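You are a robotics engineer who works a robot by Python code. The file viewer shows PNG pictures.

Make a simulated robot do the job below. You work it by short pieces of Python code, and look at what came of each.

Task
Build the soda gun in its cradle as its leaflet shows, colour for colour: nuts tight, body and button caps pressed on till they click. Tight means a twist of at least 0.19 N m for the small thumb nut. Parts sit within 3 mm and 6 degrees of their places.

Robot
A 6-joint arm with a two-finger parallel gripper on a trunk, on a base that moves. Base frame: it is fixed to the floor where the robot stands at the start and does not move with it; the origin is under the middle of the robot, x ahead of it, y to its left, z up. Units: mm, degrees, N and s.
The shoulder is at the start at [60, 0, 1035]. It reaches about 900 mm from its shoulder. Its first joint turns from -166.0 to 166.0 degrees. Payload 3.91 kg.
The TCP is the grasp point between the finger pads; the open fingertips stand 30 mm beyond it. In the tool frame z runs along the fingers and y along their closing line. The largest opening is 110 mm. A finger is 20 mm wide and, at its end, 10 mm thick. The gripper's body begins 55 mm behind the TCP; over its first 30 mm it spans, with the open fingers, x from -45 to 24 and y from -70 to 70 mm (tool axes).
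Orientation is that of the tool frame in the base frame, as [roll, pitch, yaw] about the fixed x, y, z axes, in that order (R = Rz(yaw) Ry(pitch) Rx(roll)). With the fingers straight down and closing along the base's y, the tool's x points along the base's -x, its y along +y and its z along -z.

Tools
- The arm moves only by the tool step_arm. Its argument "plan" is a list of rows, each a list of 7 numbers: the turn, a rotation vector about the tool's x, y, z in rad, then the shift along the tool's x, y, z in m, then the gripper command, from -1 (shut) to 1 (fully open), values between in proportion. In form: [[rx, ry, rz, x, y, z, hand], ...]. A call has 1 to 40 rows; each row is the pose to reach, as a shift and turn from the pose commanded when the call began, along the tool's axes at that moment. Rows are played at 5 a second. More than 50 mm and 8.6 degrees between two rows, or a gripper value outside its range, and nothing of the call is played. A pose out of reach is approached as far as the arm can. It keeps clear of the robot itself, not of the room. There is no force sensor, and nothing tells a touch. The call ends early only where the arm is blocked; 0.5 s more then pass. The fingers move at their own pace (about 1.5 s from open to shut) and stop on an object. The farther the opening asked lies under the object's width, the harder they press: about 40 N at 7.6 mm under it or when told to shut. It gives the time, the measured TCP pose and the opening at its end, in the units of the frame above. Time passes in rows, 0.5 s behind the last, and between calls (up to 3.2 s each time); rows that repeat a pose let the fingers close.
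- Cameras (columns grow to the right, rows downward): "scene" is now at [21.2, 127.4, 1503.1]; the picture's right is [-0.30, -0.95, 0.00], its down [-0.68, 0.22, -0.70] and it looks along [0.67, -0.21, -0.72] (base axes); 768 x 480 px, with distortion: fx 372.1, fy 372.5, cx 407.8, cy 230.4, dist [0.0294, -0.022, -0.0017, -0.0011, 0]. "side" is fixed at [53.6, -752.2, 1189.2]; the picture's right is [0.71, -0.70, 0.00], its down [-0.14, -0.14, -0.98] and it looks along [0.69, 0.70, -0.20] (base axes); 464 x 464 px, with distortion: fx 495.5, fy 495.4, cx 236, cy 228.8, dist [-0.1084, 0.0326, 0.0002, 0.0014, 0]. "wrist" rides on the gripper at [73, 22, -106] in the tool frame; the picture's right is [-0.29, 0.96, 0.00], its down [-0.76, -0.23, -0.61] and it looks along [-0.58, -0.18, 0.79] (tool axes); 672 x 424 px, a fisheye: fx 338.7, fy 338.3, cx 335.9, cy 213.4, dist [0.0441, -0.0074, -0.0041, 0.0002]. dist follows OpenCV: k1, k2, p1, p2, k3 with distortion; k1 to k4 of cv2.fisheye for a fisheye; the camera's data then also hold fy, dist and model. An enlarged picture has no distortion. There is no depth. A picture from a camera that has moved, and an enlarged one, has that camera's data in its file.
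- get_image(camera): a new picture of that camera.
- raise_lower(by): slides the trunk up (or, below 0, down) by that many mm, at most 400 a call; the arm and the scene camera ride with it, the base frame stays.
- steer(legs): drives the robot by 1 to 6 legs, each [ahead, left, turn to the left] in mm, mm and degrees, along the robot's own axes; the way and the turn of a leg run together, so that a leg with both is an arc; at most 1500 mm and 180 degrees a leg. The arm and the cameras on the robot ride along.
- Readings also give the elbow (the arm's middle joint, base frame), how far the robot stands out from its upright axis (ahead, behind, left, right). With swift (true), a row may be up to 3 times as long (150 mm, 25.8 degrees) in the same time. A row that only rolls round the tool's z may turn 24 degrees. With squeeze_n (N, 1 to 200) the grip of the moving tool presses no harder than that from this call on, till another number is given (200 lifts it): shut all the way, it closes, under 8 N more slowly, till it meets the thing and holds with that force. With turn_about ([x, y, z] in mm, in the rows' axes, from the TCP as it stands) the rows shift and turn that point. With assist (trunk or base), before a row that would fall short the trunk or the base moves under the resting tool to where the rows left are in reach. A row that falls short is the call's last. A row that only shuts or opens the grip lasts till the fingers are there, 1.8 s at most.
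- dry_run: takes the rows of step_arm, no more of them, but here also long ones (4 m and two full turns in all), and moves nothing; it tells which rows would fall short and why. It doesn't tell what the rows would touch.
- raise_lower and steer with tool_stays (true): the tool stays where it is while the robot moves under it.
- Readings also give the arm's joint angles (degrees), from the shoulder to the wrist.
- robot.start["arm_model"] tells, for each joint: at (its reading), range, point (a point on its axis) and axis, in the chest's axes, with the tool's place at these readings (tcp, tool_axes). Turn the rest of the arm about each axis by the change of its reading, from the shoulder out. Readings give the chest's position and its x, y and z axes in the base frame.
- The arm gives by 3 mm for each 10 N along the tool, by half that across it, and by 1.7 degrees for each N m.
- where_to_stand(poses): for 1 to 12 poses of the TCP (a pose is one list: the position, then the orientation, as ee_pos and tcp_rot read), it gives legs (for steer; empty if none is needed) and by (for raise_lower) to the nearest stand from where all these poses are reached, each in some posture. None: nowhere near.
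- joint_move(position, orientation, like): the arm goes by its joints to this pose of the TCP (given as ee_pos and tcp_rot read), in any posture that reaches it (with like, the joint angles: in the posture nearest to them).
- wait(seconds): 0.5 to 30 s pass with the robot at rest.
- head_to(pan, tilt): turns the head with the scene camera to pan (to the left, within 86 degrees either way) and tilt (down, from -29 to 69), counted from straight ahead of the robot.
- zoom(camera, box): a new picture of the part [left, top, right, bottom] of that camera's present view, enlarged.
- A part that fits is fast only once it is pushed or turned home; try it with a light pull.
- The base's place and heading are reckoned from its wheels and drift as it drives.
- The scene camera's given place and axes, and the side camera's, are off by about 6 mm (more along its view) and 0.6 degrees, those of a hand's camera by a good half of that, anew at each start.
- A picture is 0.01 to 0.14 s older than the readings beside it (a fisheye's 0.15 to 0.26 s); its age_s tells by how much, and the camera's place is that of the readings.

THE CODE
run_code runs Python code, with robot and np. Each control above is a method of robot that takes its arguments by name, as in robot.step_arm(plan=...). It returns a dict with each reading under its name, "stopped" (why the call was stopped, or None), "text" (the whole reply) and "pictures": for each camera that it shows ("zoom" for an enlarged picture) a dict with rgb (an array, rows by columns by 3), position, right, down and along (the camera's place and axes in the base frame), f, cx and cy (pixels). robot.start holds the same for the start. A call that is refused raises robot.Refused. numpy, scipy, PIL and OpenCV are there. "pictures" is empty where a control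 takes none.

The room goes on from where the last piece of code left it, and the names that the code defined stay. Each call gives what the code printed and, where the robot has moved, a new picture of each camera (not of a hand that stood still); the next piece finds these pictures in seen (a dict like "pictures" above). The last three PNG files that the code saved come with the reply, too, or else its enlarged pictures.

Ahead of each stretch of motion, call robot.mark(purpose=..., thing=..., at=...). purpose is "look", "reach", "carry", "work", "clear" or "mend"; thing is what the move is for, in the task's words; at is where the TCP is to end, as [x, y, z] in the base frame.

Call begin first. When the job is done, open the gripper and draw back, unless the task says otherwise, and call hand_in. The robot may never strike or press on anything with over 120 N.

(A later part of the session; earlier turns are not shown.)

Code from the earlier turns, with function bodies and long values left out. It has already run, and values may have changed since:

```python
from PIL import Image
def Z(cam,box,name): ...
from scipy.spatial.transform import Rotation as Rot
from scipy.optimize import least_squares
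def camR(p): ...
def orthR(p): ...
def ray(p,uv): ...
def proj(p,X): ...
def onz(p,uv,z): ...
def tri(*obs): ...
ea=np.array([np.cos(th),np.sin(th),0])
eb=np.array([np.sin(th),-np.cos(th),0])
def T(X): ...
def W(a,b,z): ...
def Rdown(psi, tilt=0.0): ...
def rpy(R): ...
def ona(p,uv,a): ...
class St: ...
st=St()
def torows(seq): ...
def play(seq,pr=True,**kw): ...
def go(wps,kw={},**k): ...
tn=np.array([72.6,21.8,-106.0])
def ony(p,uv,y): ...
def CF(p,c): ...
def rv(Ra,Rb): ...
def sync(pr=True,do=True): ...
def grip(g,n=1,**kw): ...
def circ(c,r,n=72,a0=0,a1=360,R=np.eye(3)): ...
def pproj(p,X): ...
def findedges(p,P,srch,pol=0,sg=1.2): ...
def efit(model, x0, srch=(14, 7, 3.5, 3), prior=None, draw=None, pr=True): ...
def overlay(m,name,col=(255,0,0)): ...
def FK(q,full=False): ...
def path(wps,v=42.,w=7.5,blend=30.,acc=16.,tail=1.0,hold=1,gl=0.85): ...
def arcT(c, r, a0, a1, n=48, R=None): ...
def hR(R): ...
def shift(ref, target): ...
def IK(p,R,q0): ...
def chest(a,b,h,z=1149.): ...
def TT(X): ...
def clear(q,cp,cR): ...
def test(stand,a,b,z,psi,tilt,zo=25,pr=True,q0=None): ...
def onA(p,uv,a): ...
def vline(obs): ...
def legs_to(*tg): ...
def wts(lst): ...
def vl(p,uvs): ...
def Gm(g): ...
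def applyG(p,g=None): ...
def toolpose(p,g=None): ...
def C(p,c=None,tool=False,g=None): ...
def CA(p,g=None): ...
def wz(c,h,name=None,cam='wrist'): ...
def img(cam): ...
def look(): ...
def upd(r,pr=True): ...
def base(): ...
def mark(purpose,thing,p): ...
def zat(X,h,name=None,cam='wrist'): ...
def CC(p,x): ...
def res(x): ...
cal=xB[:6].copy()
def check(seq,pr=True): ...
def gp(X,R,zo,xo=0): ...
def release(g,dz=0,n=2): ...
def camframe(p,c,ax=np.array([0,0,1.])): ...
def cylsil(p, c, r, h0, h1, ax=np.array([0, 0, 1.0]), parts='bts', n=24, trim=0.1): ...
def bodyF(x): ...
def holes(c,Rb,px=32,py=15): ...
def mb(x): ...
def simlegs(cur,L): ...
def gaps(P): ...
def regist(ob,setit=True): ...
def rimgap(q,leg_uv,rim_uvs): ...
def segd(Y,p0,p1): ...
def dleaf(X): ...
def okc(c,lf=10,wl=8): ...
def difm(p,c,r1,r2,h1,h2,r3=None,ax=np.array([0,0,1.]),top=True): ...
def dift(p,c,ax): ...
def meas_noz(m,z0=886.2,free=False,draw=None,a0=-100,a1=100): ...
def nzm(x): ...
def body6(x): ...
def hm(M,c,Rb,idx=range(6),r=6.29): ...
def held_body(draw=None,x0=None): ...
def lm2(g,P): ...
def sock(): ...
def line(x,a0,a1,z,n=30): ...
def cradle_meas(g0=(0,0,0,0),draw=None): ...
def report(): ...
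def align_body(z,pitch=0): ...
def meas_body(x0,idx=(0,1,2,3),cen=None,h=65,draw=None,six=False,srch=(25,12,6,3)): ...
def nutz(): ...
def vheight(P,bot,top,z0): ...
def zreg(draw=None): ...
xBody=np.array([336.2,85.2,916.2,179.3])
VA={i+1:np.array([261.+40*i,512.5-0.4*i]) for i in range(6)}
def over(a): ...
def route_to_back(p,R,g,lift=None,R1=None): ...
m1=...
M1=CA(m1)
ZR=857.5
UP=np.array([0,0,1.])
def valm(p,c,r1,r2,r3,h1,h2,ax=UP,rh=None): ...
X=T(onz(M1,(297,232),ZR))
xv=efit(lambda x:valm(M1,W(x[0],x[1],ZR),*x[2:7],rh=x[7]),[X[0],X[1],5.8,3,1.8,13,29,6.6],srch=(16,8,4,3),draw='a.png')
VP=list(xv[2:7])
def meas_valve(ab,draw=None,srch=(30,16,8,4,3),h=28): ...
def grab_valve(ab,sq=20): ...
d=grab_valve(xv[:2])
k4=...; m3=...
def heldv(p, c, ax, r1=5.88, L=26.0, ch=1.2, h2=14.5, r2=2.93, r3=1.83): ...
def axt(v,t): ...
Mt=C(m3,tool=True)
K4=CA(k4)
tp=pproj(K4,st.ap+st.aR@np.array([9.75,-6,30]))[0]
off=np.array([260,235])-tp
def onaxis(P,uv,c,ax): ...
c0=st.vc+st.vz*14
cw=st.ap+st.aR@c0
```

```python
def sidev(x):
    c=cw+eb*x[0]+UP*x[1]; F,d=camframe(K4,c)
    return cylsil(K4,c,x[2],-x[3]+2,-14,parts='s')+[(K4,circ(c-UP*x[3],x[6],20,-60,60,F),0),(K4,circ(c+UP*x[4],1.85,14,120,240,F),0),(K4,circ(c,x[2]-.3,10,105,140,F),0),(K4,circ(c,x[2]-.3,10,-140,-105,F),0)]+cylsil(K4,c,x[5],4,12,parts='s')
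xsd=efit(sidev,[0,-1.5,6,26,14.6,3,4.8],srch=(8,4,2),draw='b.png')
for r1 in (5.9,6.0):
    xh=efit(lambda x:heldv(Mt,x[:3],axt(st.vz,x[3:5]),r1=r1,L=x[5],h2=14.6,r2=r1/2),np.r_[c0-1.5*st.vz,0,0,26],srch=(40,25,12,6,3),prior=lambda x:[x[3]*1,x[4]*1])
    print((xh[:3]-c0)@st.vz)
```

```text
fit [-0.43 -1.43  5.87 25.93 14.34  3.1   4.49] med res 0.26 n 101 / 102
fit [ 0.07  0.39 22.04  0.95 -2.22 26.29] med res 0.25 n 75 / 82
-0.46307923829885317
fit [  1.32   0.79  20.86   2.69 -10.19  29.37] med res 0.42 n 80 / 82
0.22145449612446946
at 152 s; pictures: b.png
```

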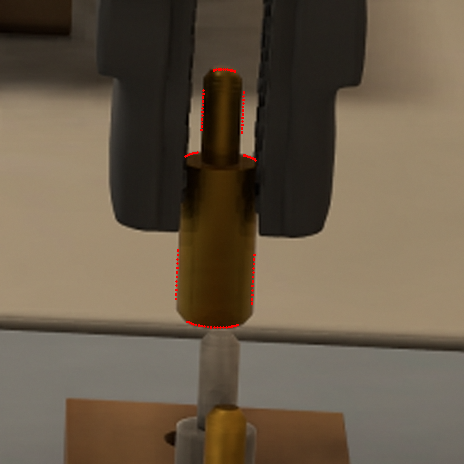

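```python
def meas_heldv(x0=None,draw=None,srch=(30,16,8,4,3)):
    c0=st.vc+st.vz*13.5
    Mt=C(zat(st.ap+st.aR@(c0-st.vz*6),32),tool=True)
    x=efit(lambda x:heldv(Mt,x[:3],axt(st.vz,x[3:5]),h2=14.45),np.r_[c0[0]+.6,0.2,c0[2],0,0] if x0 is None else x0,srch=srch,draw=draw,prior=lambda x:[x[3]*2,x[4]*1.5,((x[:3]-c0)@st.vz)*1.0])
    ax=axt(st.vz,x[3:5]); return x,x[:3]-26*ax,ax
xh,foot,vax=meas_heldv(); print(foot)
def hole_of(xb,i,j):
    # i: 0 nozzle end .. 2 handle end ; j: +1 rear row (larger b), -1 front row
    c,Rb=bodyF(xb); y=Rb[:,1]*np.sign(Rb[:,1]@eb); return c+Rb[:,0]*(i-1)*32+y*15*j
def hidx(xb,i,j):
    H=holes(*bodyF(xb)); h=hole_of(xb,i,j); return int(np.argmin([np.linalg.norm(x-h) for x in H]))
def route_to_front(p,R):
    t=T(p); cur=T(st.cp); tl=np.degrees(np.arccos(-R[2,2]))
    return path([(W(cur[0],cur[1]+2,1040),None,None),(W((over(cur[0])+cur[0])/2,cur[1]+4,1175),None,None),(W(over(cur[0]),400,1225),Rdown(0,tl),None),(W(over(t[0]),200,1150),R,None),(p+[0,0,55],R,None),(p,R,None)],hold=2)
Rp=Rdown(0,20); tgt=hole_of(xBody,0,1); pp=tgt+[0,0,14]-Rp@foot
seq=route_to_front(pp,Rp); cc=check(seq)
if okc(cc):
    mark('carry','brass valve',pp-[0,0,28]); play(seq); sync(do=False)
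    m1=zat(hole_of(xBody,0.6,0),75,'a.png')
```

```text
fit [-0.31  0.28 22.4   0.57 -0.68] med res 0.26 n 83 / 83
[ 8.22  0.02 46.96]
rows 27 leaf (36, 'hand', 3) wall 27 max joint step 7.4 ik err 0.0 min|q5| 41.0 min q3 28.0 end [-35.  58.   0.  63. -10.  41.  27.]
t 158.1 stop None T [357.02  97.   978.6 ] grip 10.8 q [-35.4, 57.4, 0.0, 63.5, -10.2, 40.9, 26.8]
actual [356.29  96.28 978.47] minus cmd [-3.75 -3.54  1.33] rot [-0.01 -0.2   0.25]
at 158 s; pictures: scene, wrist, side, a.png
```

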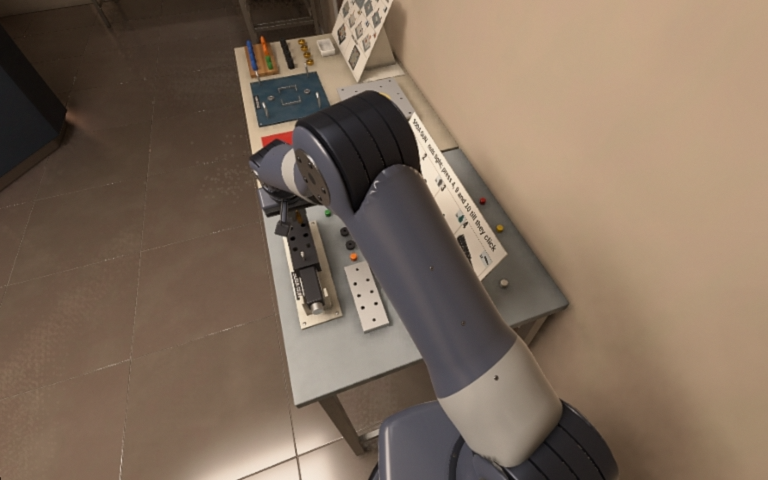

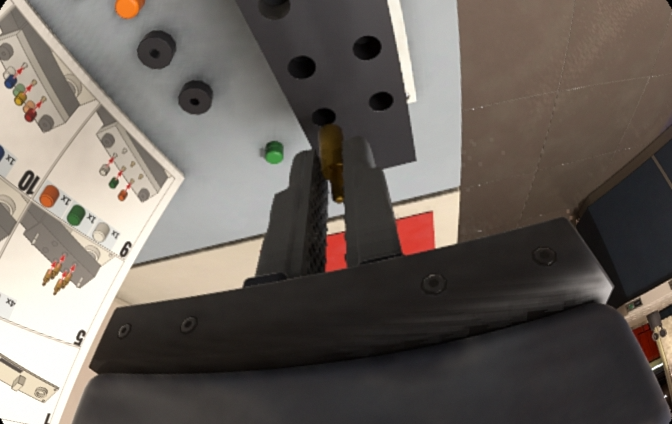

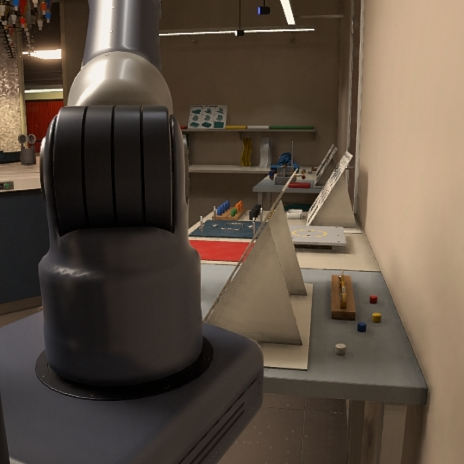

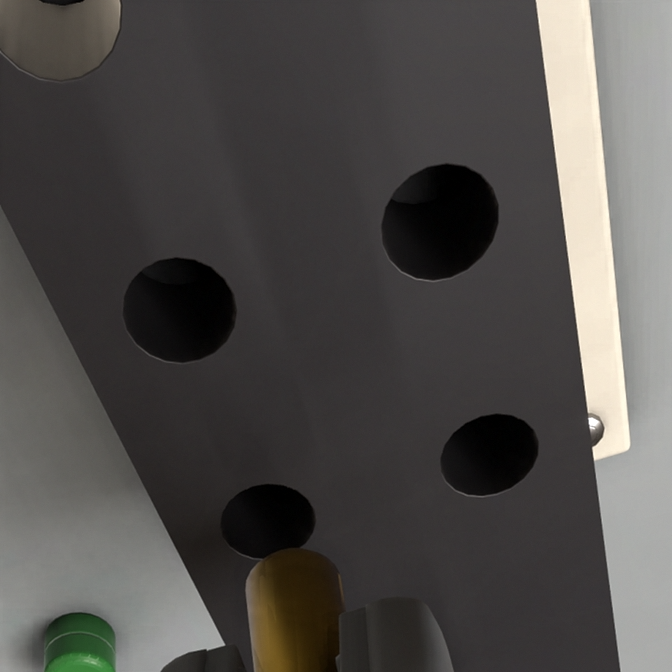

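```python
filled=set()
def meas_gun(x0,tgt,draw=None,srch=(22,12,6,3),part=False):
    c,Rb=bodyF(x0); wr=CA(st.w); L=[]
    for i in range(3):
        for j in(-1,1):
            u=proj(wr,hole_of(x0,i,j))
            if 18<u[1] and i>=tgt[0]-0: L.append((i,j,u))
    U=np.array([l[2] for l in L]); cen=(U.max(0)+U.min(0))/2; h=max((U.max(0)-U.min(0)).max()/2+26,45)
    M=CA(wz(cen,h))
    def m(x):
        o=[]
        for i,j,_ in L:
            hh=hole_of(x,i,j); F,_d=camframe(M,hh)
            if (i,j) in filled: o.append((M,circ(hh,6.29,20,-75,75,F),0))
            elif (i,j)==tgt: o.append((M,circ(hh,6.29,24,-80,80,F),0))
            else: o.append((M,circ(hh,6.29,32,R=F),0))
        return o
    return efit(m,x0[:4],srch=srch,draw=draw,prior=lambda x:[(x[3]-179.3)*3,(x[2]-916.3)*1.0])
def guess_gun(tgt):
    x=xBody.copy(); return x
def valve_align(tgt,xg,xh):
    global foot
    xh,foot,vax=meas_heldv(xh,srch=(8,4,3)); H=hole_of(xg,*tgt); f=st.ap+st.aR@foot
    print('foot-hole',T(f)-T(H),'axis tilt',np.degrees((st.aR@vax)@ea).round(2),np.degrees((st.aR@vax)@eb).round(2)); return H,xh
tg=(0,1)
xg=meas_gun(xBody+np.r_[0,-1,0,0],tg,'a.png'); H,xh=valve_align(tg,xg,xh)
go([(shift(foot,H+[0,0,3]),None,None)],hold=2); sync(do=False)
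xg=meas_gun(xg,tg); H,xh=valve_align(tg,xg,xh)
m1=zat(H+[0,0,3],22,'b.png')
```

```text
fit [335.51  84.62 916.37 179.16] med res 0.31 n 122 / 122
fit [-0.78  0.11 23.17  0.47 -0.06] med res 0.5 n 82 / 83
foot-hole [-2.83 -2.8  14.57] axis tilt -0.04 -0.48
t 159.3 stop None T [362.74 100.51 967.6 ] grip 10.8 q [-34.8, 59.0, 0.0, 62.7, -10.2, 40.0, 26.3]
actual [362.59 101.01 966.84] minus cmd [-0.28 -1.6   1.27] rot [-0.06 -0.39  0.19]
fit [336.8   85.75 917.23 179.19] med res 0.24 n 122 / 122
fit [-1.79 -0.24 24.89  0.24  1.29] med res 0.44 n 83 / 83
foot-hole [2.95 1.09 0.77] axis tilt 1.5 -0.33
at 159 s; pictures: scene, wrist, side, a.png, b.png
```

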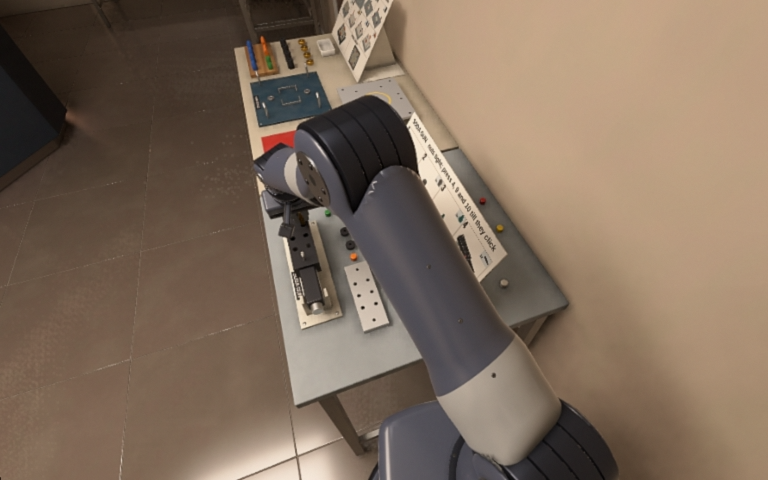

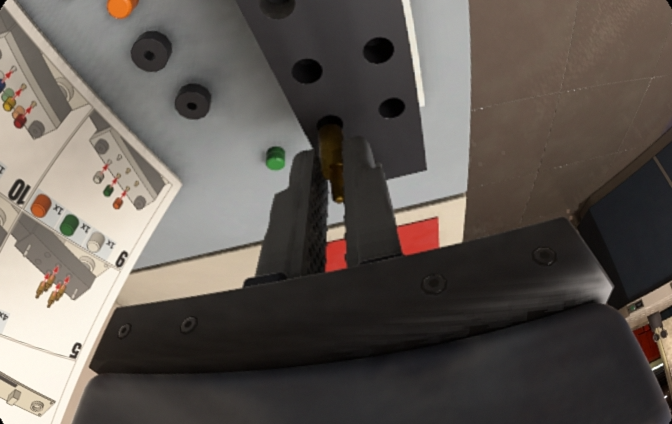

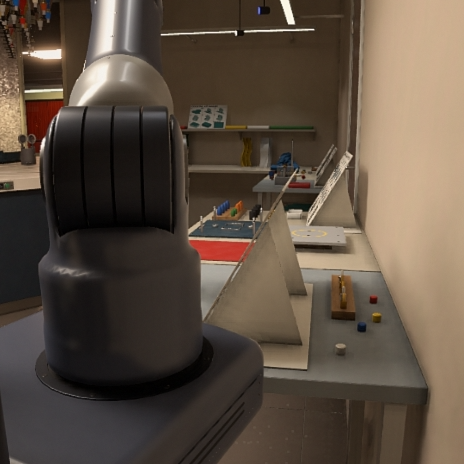

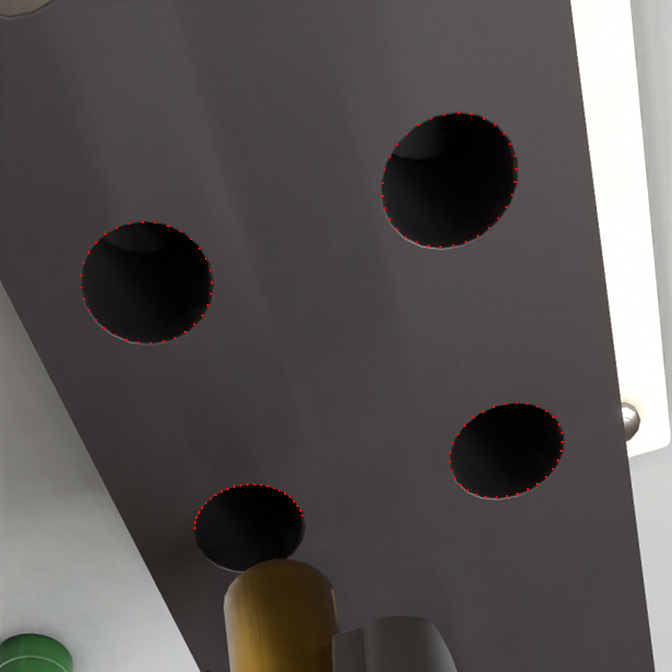

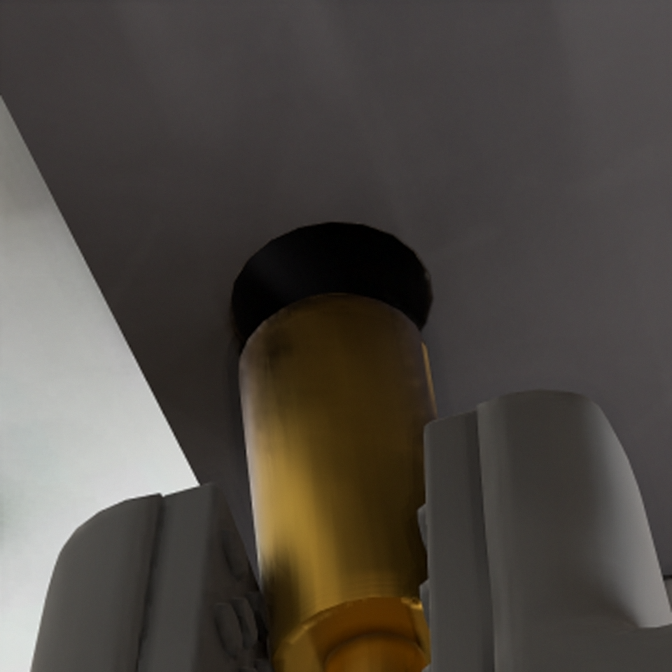

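```python
xh=np.array([-0.31,0.28,22.4,0.57,-0.68]); foot=xh[:3]-26*axt(st.vz,xh[3:5])
def check_held(draw=None):
    Mt=C(zat(st.ap+st.aR@(xh[:3]-st.vz*6),32),tool=True); R_=orthR(Mt); v=xh[:3]-Mt['position']; v/=np.linalg.norm(v); e1=np.cross(v,R_[1]); e1/=np.linalg.norm(e1); e2=np.cross(v,e1)
    s=efit(lambda s:heldv(Mt,xh[:3]+e1*s[0]+e2*s[1],axt(st.vz,xh[3:5]),h2=14.45),[0,0],srch=(8,4,3),draw=draw,pr=False); print('held shift',s); return s
def off(tg,xg):
    H=hole_of(xg,*tg); f=st.ap+st.aR@foot; d=T(f)-T(H); print('foot-hole',d); return H,d
check_held('a.png'); H,d=off(tg,xg)
go([(shift(foot,H+[0,0,1.5]),None,None)],hold=2); sync(do=False)
xg=meas_gun(xg,tg); H,d=off(tg,xg)
m1=zat(H+[0,0,3],22,'b.png')
```

```text
held shift [ 0. -0.]
foot-hole [1.6  0.72 2.61]
t 160.2 stop None T [361.72  99.33 965.6 ] grip 10.8 q [-34.9, 59.0, 0.0, 63.0, -10.3, 39.7, 26.6]
actual [360.15 100.26 965.73] minus cmd [-1.12 -1.64  1.28] rot [-0.04 -0.33  0.19]
fit [335.48  85.47 917.15 179.2 ] med res 0.31 n 122 / 122
foot-hole [0.52 0.23 1.6 ]
at 160 s; pictures: scene, wrist, side, a.png, b.png
```

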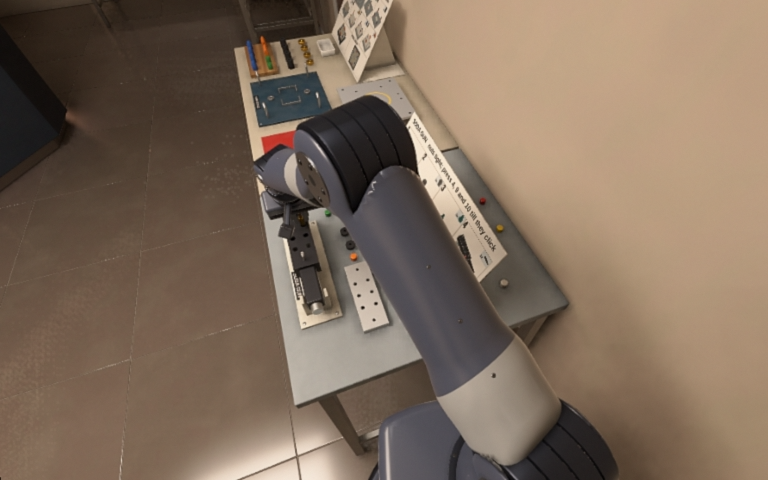

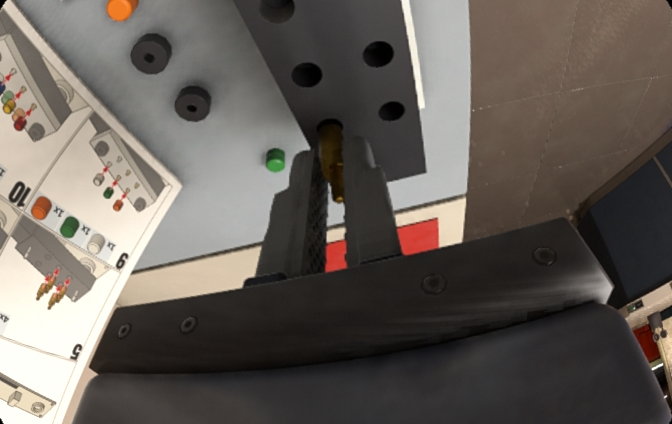

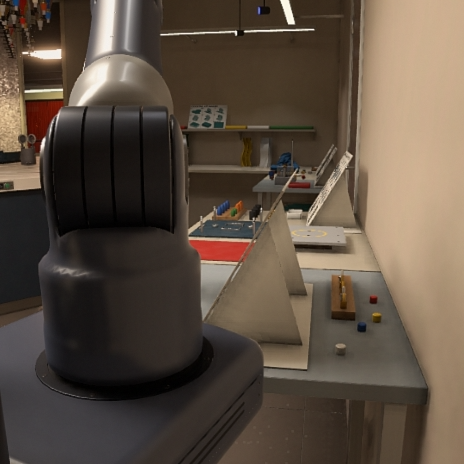

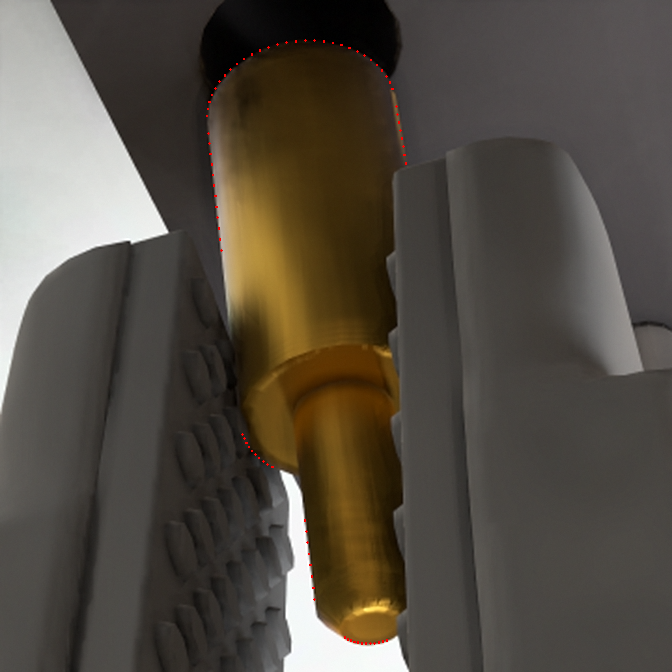

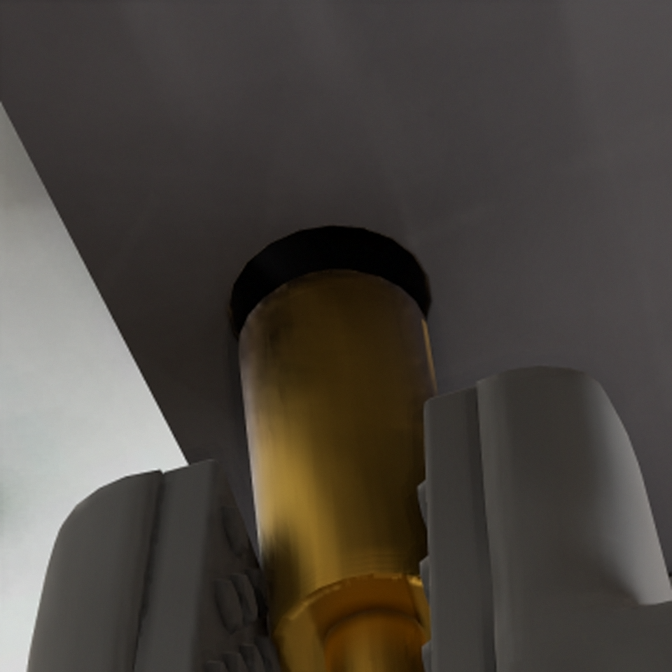

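```python
def insert(H,depth,z0=0.3):
    p0=shift(foot,H+[0,0,z0]); go([(p0,None,None),(p0-[0,0,depth+z0],None,None)],v=5,blend=.5,hold=1); sync(do=False)
insert(H,12.5)
xg=meas_gun(xg,tg); H,d=off(tg,xg); check_held('a.png')
```

```text
t 161.8 stop None T [361.16  99.8  950.5 ] grip 10.8 q [-35.0, 60.4, 0.0, 63.1, -10.7, 38.2, 27.1]
actual [359.73 100.65 950.86] minus cmd [-1.01 -1.02  0.5 ] rot [-0.04 -0.26  0.18]
fit [336.59  86.35 916.19 179.02] med res 0.35 n 153 / 154
foot-hole [ -0.99  -0.16 -12.31]
held shift [ 0.01 -0.04]
at 162 s; pictures: scene, wrist, side, a.png
```

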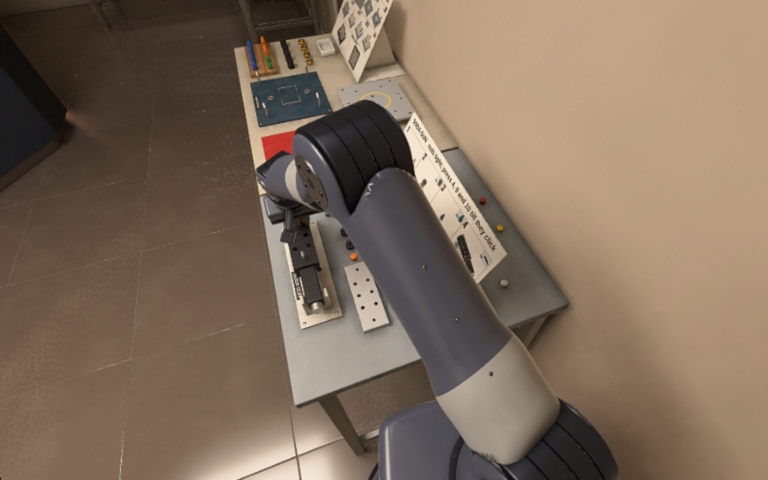

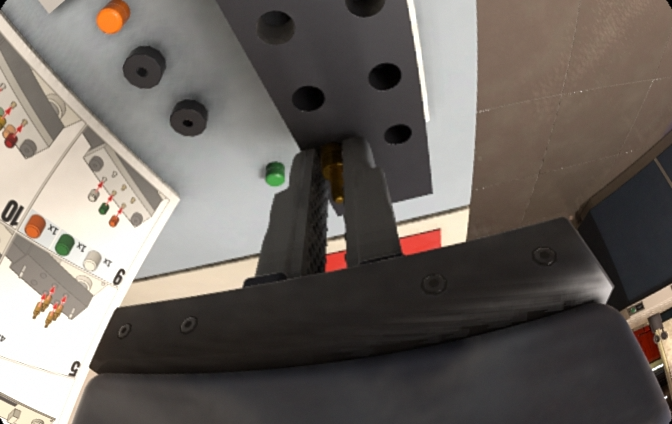

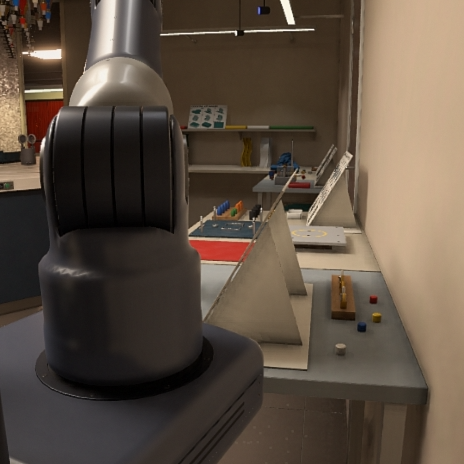

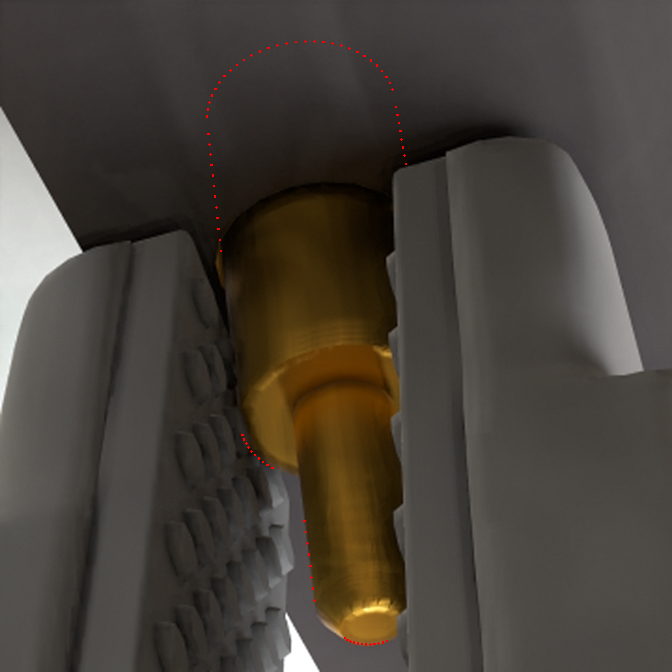

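```python
def let_go_valve():
    mark('clear','valve',st.cp+[0,0,45])
    play([(st.cp,st.cR,20)]*2,pr=False); look()
    return zat(hole_of(xg,*tg)+[0,0,12],30,'c.png')
def reach_valve(n,tilt,name):
    Rg=Rdown(0,tilt); pg=gp(W(*VA[n],868),Rg,26.3); pre=pg+[0,0,32]
    st.cp=st.cp+0.5*(st.ap-st.cp)*[1,1,0]
    seq=route_to_back(pre,Rg,22,lift=st.cp+[0,0,50]); cc=check(seq)
    if not okc(cc): return None
    mark('reach',name,pg); play(seq); sync(do=False)
    return meas_valve(VA[n],'a.png',srch=(45,30,16,8,4,3))
rl=let_go_valve(); filled.add(tg)
RL=CA(rl); Hh=hole_of(xg,*tg)
efit(lambda x:[(RL,circ(Hh+[0,0,x[0]+14.45],1.83,12,120,240,camframe(RL,Hh)[0]),0)],[10.],srch=(40,20,8,4))
VA={i+1:np.array([262.+40*i,514.-0.3*i]) for i in range(6)}
ab=reach_valve(4,10,'brass valve')
```

```text
fit [8.57] med res 1.35 n 12 / 12
rows 27 leaf (32, 'hand', 19) wall 31 max joint step 5.9 ik err 0.0 min|q5| 38.0 min q3 43.0 end [  6.  70.   0.  45.   4.  55. -23.]
t 168.7 stop None T [378.68 512.64 927.  ] grip 20.6 q [5.5, 70.3, 0.0, 44.9, 4.4, 55.6, -22.9]
actual [379.64 513.85 927.33] minus cmd [2.2  0.75 1.43] rot [ 0.03 -0.05  0.25]
fit [383.71 512.89] med res 0.55 n 88 / 88
at 169 s; pictures: scene, wrist, side, c.png, a.png
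```

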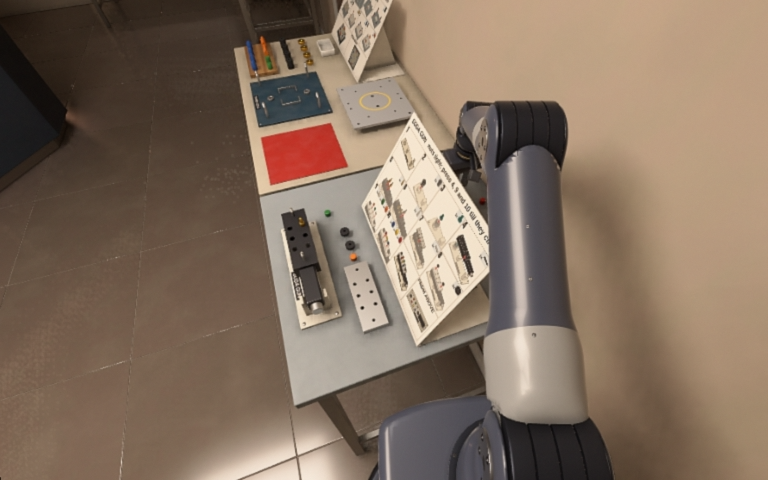

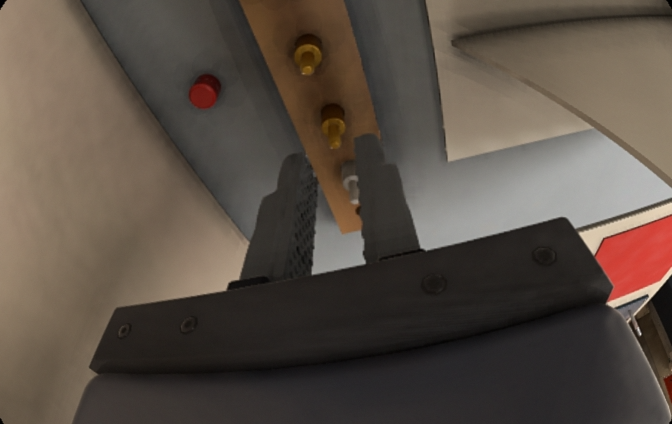

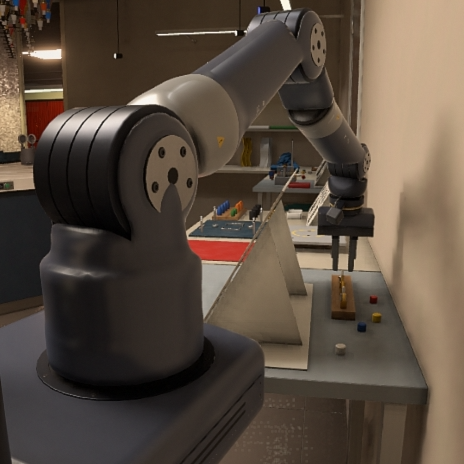

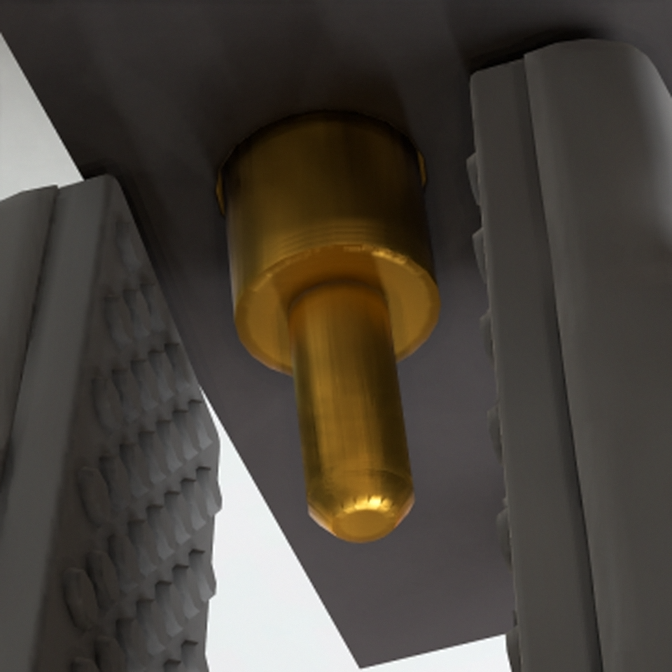

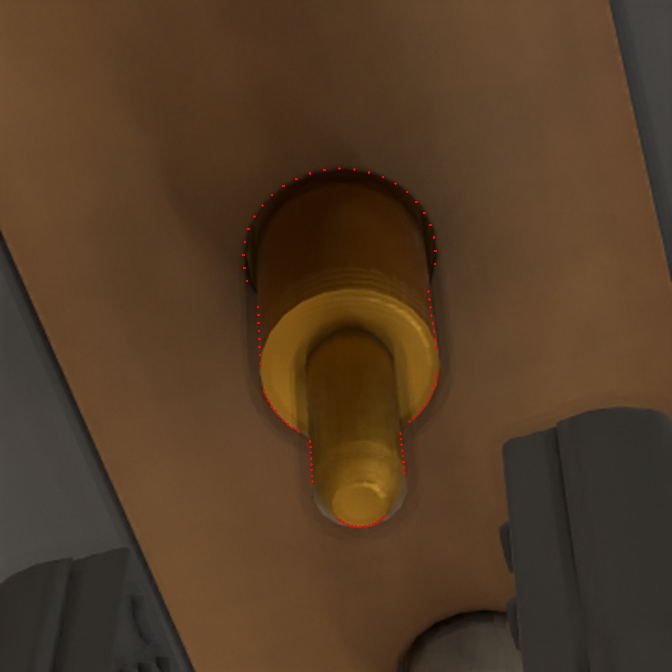

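```python
def take_valve(ab,name,dest):
    global xh,foot
    d=grab_valve(ab)
    if d is None: return False
    st.vz=st.aR.T@UP; c=st.aR.T@(W(ab[0],ab[1],ZR)-st.ap); c=c+np.array([0,-c[1],0]); st.vc=c
    mark('carry',name,dest)
    go([(st.cp+[0,0,32],None,None)],v=12,hold=0,tail=1.5); look()
    xh,foot,vax=meas_heldv(draw='a.png',srch=(45,30,16,8,4,3))
    v=xh[:3]-(tn+cal[3:]); foot=foot+0.8*v/np.linalg.norm(v); print('foot',foot,'grip',st.r['grip_width'])
    return True
tg=(0,-1)
take_valve(ab,'brass valve',hole_of(xBody,*tg)+[0,0,35])
```

```text
move [ -0.48  -0.94 -33.42]
t 170.0 stop None T [377.11 511.58 893.7 ] grip 20.6 q [5.5, 73.4, 0.0, 44.9, 4.5, 52.4, -23.3]
fit [381.   512.48] med res 0.61 n 79 / 88
in tool [-0.41 -0.74 24.25]
t 171.1 stop None T [377.24 512.27 894.1 ] grip 10.8 q [5.6, 73.3, 0.0, 45.1, 4.5, 52.0, -23.3]
t 172.3 stop None T [376.41 512.79 926.2 ] grip 10.8 q [5.5, 69.8, 0.0, 46.2, 4.3, 54.4, -23.0]
fit [-2.16  0.2  23.07  0.15 -0.89] med res 0.32 n 74 / 83
foot [ 1.61 -0.   49.41] grip 10.8
at 172 s; pictures: scene, wrist, side, b.png, a.png
```

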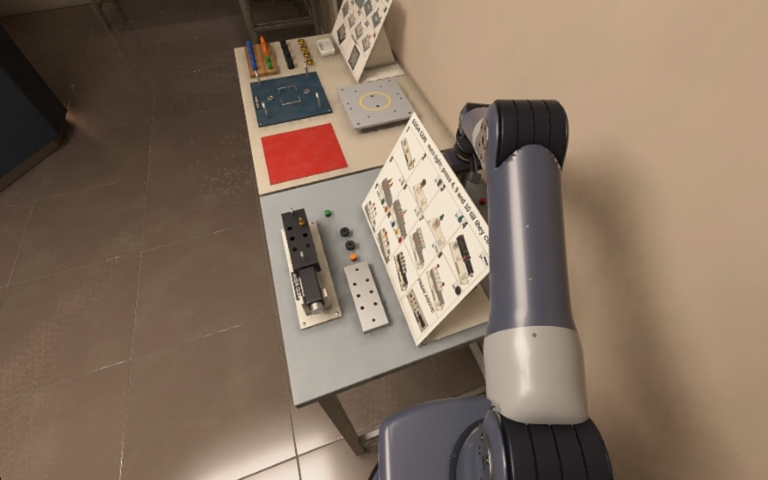

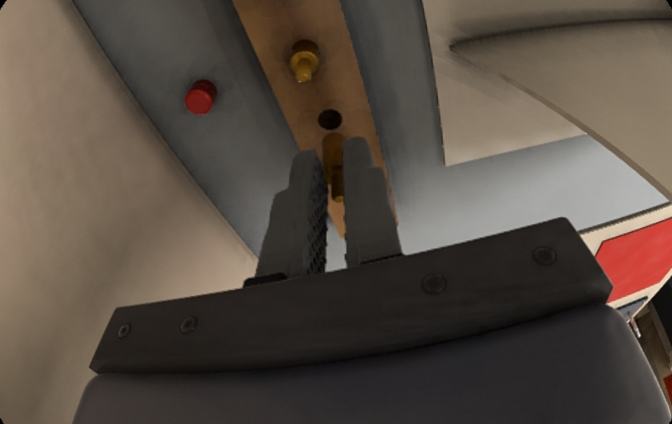

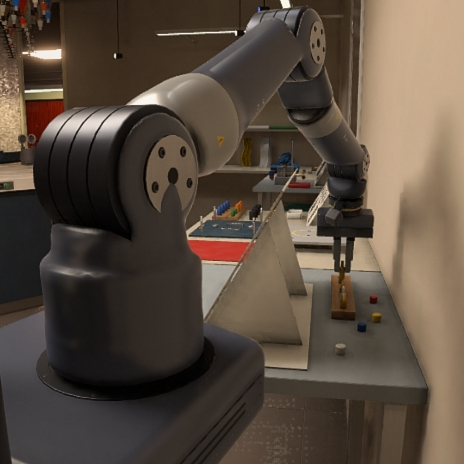

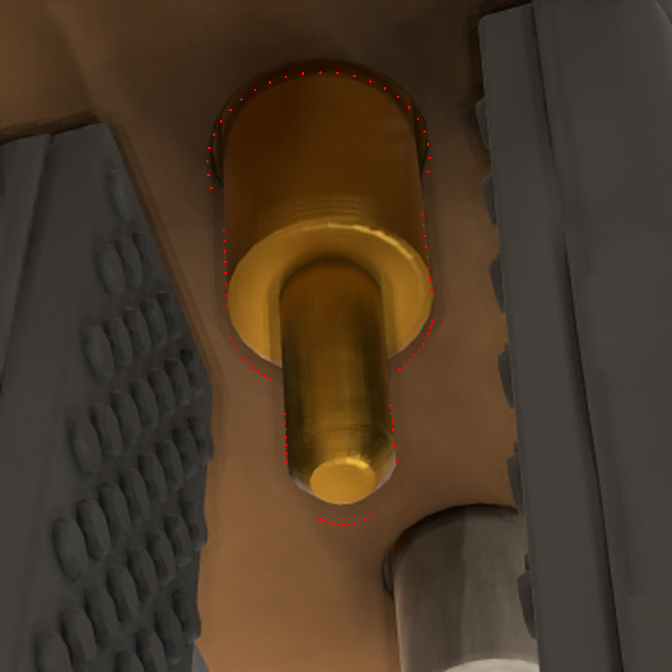

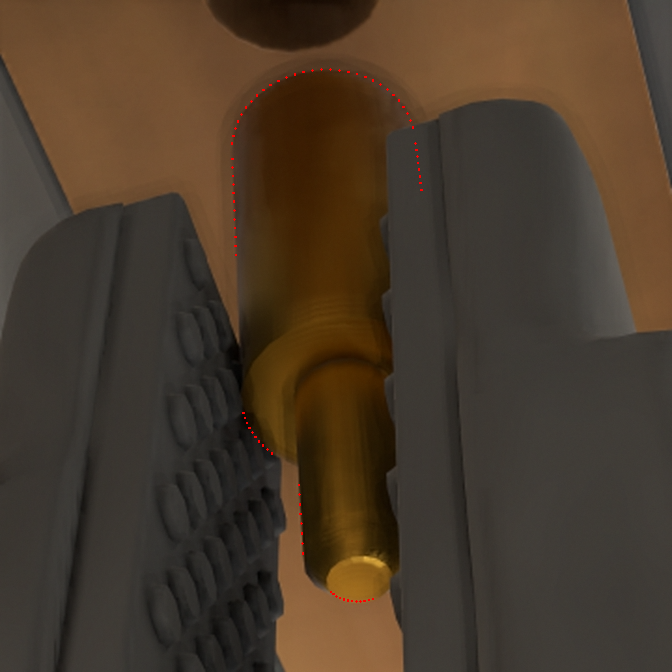

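```python
VP=[5.84,2.9,1.82,13.0,27.4]
def bring_valve(tg,tilt):
    global xg,H
    Rp=Rdown(0,tilt); tgt=hole_of(xBody,*tg); pp=tgt+[0,0,12]-Rp@foot
    seq=route_to_front(pp,Rp); cc=check(seq)
    if not okc(cc): return None
    play(seq); sync(do=False)
    xg=meas_gun(xBody,tg,'a.png',srch=(36,22,12,6,3)); H,d=off(tg,xg)
    if np.hypot(d[0],d[1])>7 or abs(d[2]-12)>5: print('odd'); return None
    go([(shift(foot,H+[0,0,2.5]),None,None)],hold=2); sync(do=False)
    xg=meas_gun(xg,tg,'a.png'); H,d=off(tg,xg); s=check_held()
    zat(H+[0,0,3],22,'b.png'); return d
d=bring_valve(tg,10)
```

```text
rows 27 leaf (33, 'hand', 2) wall 30 max joint step 5.3 ik err 0.0 min|q5| 55.0 min q3 44.0 end [-37.  63.   0.  50.  -4.  58.  24.]
t 178.2 stop None T [361.52  68.91 978.4 ] grip 10.8 q [-36.7, 63.2, 0.0, 49.8, -4.5, 57.6, 23.5]
actual [361.42  69.42 979.28] minus cmd [ 0.39 -0.39  2.13] rot [-0.08  0.02  0.17]
fit [336.6   86.1  917.01 179.02] med res 0.32 n 142 / 142
foot-hole [ 0.08 -1.08 13.32]
t 179.3 stop None T [361.39  70.52 967.8 ] grip 10.8 q [-36.6, 63.9, 0.0, 50.5, -4.5, 56.2, 23.5]
actual [361.11  70.4  968.4 ] minus cmd [ 0.17 -0.49  2.08] rot [-0.1   0.16  0.17]
fit [337.28  85.3  916.83 179.05] med res 0.31 n 142 / 142
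foot-hole [-0.79  0.7   2.65]
held shift [-0.02 -0.01]
at 179 s; pictures: scene, wrist, side, a.png, b.png
```

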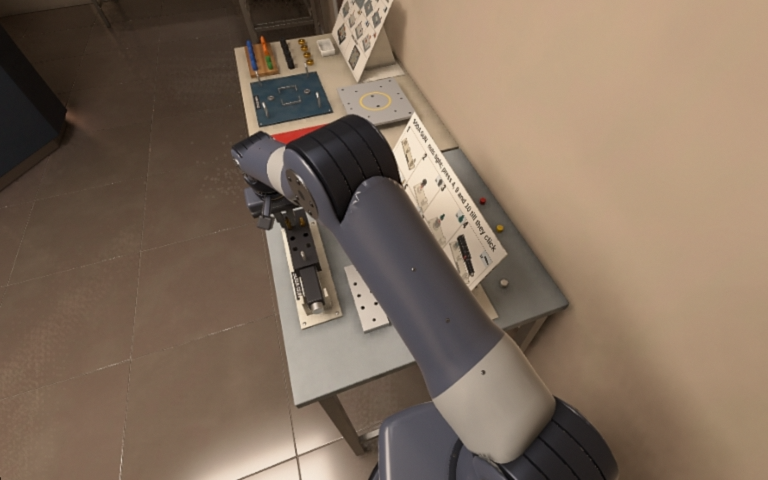

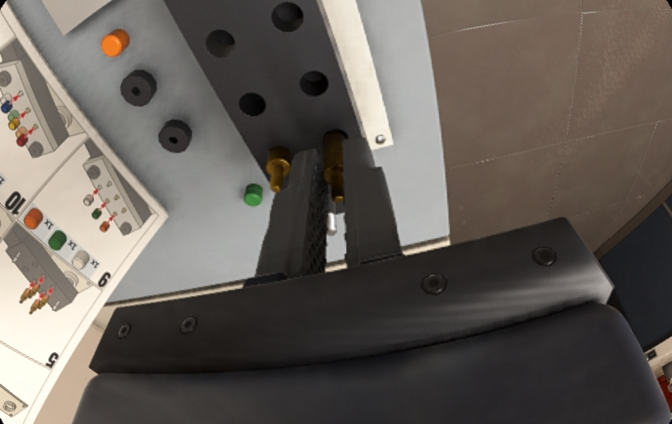

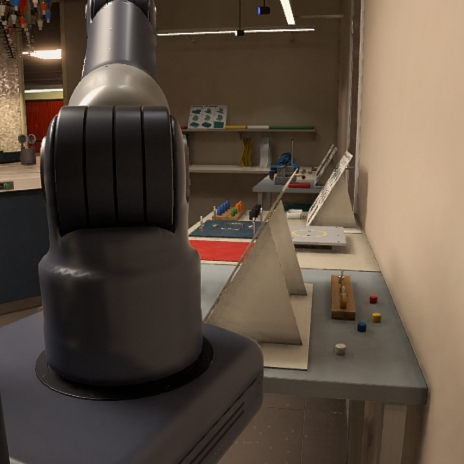

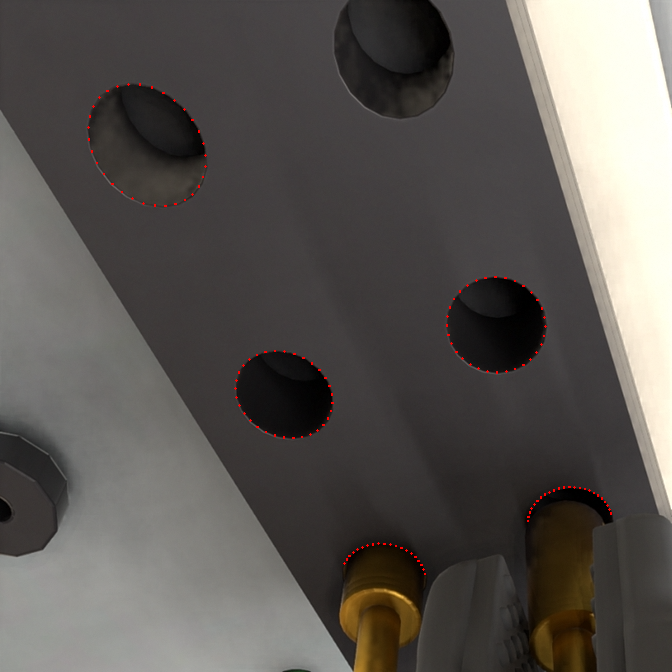

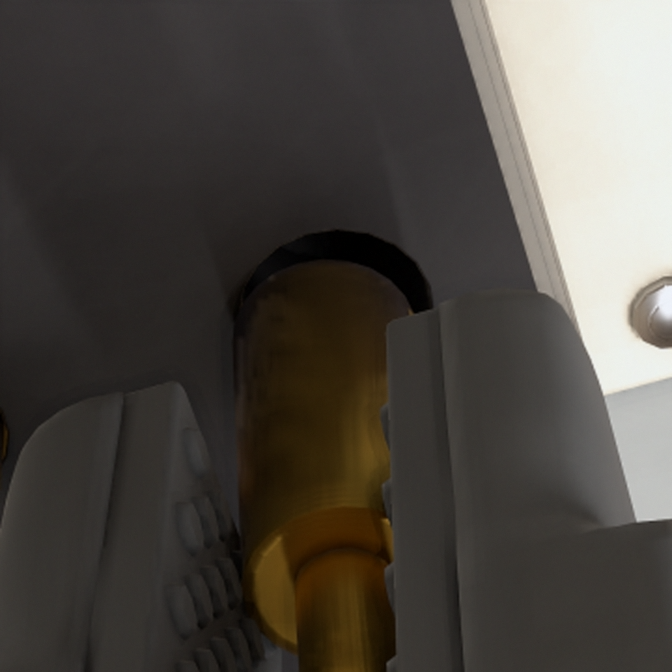

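```python
def finish_valve(depth=13.5):
    global xg,H
    insert(H,depth); xg=meas_gun(xg,tg); H,d=off(tg,xg); s=check_held()
    if d[2]>-depth+2.5 or np.abs(s).max()>0.6: print('NOT SEATED'); zat(H+[0,0,10],30,'c.png'); return False
    let_go_valve(); filled.add(tg); return True
if finish_valve(): ab=reach_valve(3,5,'brass valve')
```

```text
t 180.6 stop None T [360.51  69.32 952.3 ] grip 10.8 q [-36.6, 65.4, 0.0, 50.6, -4.6, 54.6, 23.6]
actual [361.02  70.13 952.26] minus cmd [-0.71 -0.07  2.09] rot [-0.09  0.2   0.13]
fit [337.11  85.6  916.07 179.09] med res 0.31 n 168 / 174
foot-hole [ -0.68   0.1  -12.73]
held shift [-0.03 -0.06]
rows 27 leaf (33, 'hand', 19) wall 30 max joint step 5.1 ik err 0.0 min|q5| 55.0 min q3 46.0 end [  6.  67.   0.  51.   2.  57. -23.]
t 187.5 stop None T [339.87 513.82 926.8 ] grip 21.7 q [6.2, 66.9, 0.0, 51.8, 2.4, 56.5, -22.9]
actual [339.85 512.23 927.43] minus cmd [ 0.14 -1.17  1.23] rot [0.21 0.12 0.35]
fit [342.91 511.64] med res 0.6 n 88 / 88
at 188 s; pictures: scene, wrist, side, c.png, a.png
```

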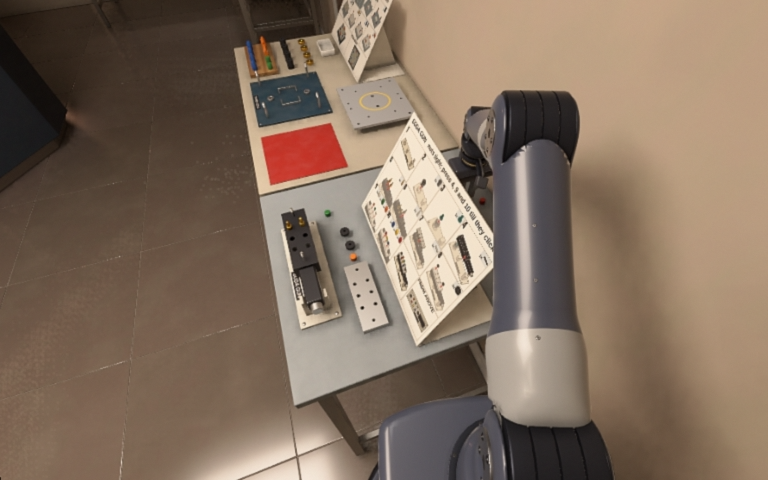

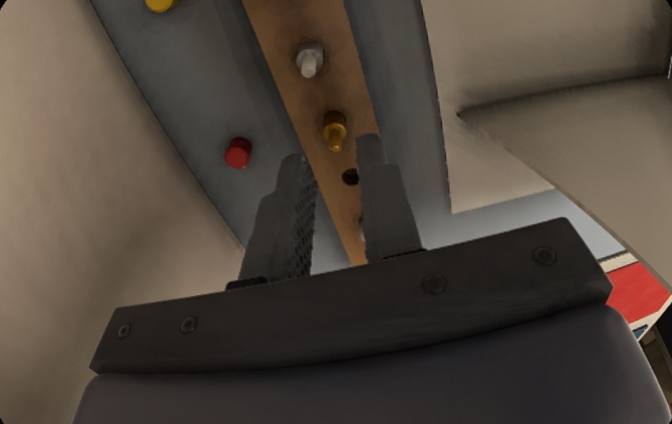

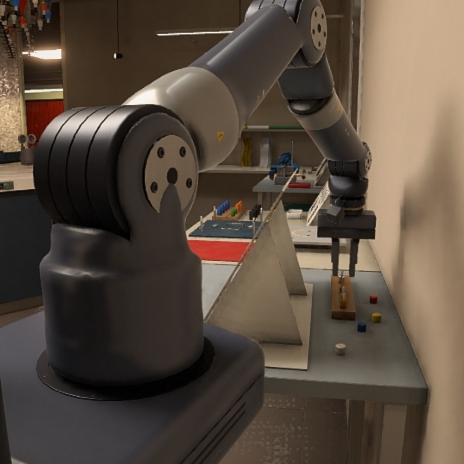

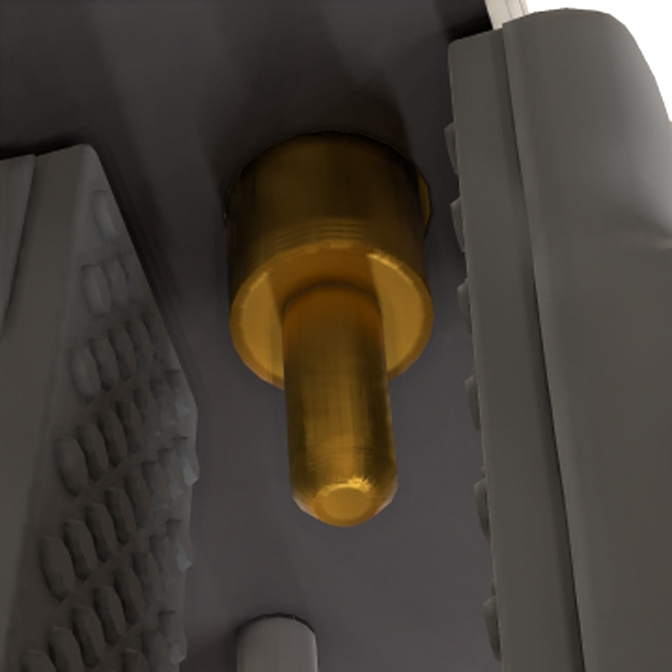

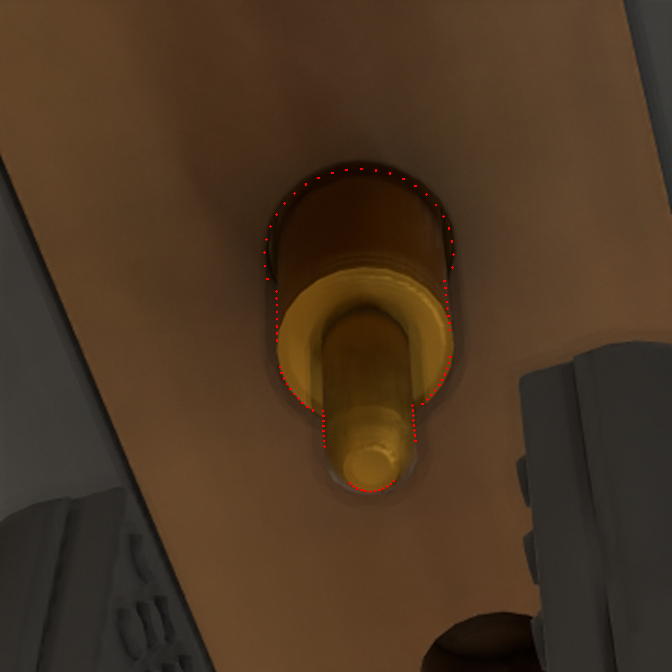

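```python
tg=(1,1)
if take_valve(ab,'brass valve',hole_of(xBody,*tg)+[0,0,35]):
    Image.open('a.png').save('c.png')
    if abs(foot[1])<0.6 and 9<st.r['grip_width']<13: d=bring_valve(tg,5)
```

```text
move [  0.71  -0.48 -33.24]
t 188.8 stop None T [341.04 512.8  894.4 ] grip 20.0 q [6.2, 70.5, 0.0, 50.9, 2.5, 53.9, -22.9]
fit [343.06 512.62] med res 0.57 n 87 / 88
in tool [ 0.1   0.27 25.81]
t 189.9 stop None T [341.57 512.92 894.9 ] grip 10.9 q [6.2, 70.6, 0.0, 50.5, 2.4, 54.4, -22.8]
t 191.2 stop None T [341.47 510.92 924.8 ] grip 10.6 q [6.1, 67.3, 0.0, 51.4, 2.3, 56.8, -22.6]
fit [-0.36  0.17 22.26 -0.62 -0.28] med res 0.25 n 73 / 83
foot [ 1.32  0.25 48.86] grip 10.6
rows 26 leaf (33, 'hand', 2) wall 30 max joint step 4.8 ik err 0.0 min|q5| 57.0 min q3 44.0 end [-34.  60.   0.  56.  -2.  59.  20.]
t 196.7 stop None T [334.65  99.03 977.2 ] grip 10.6 q [-34.2, 60.3, 0.0, 55.5, -1.7, 59.5, 19.6]
actual [335.48  98.   976.39] minus cmd [ 2.04 -2.45 -0.6 ] rot [ 0.11 -0.14  0.15]
fit [337.21  84.41 915.74 179.19] med res 0.32 n 122 / 122
foot-hole [ 0.88 -1.76 11.86]
t 197.7 stop None T [333.19 101.91 968.2 ] grip 10.6 q [-34.1, 60.8, 0.0, 56.4, -1.7, 58.1, 19.5]
actual [333.26 100.57 967.89] minus cmd [ 0.71 -1.64  0.26] rot [ 0.17 -0.27  0.27]
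fit [336.99  84.93 916.8  179.09] med res 0.48 n 122 / 122
foot-hole [-1.25  0.24  2.29]
held shift [-0.03 -0.03]
at 198 s; pictures: scene, wrist, side, c.png, a.png, b.png
```

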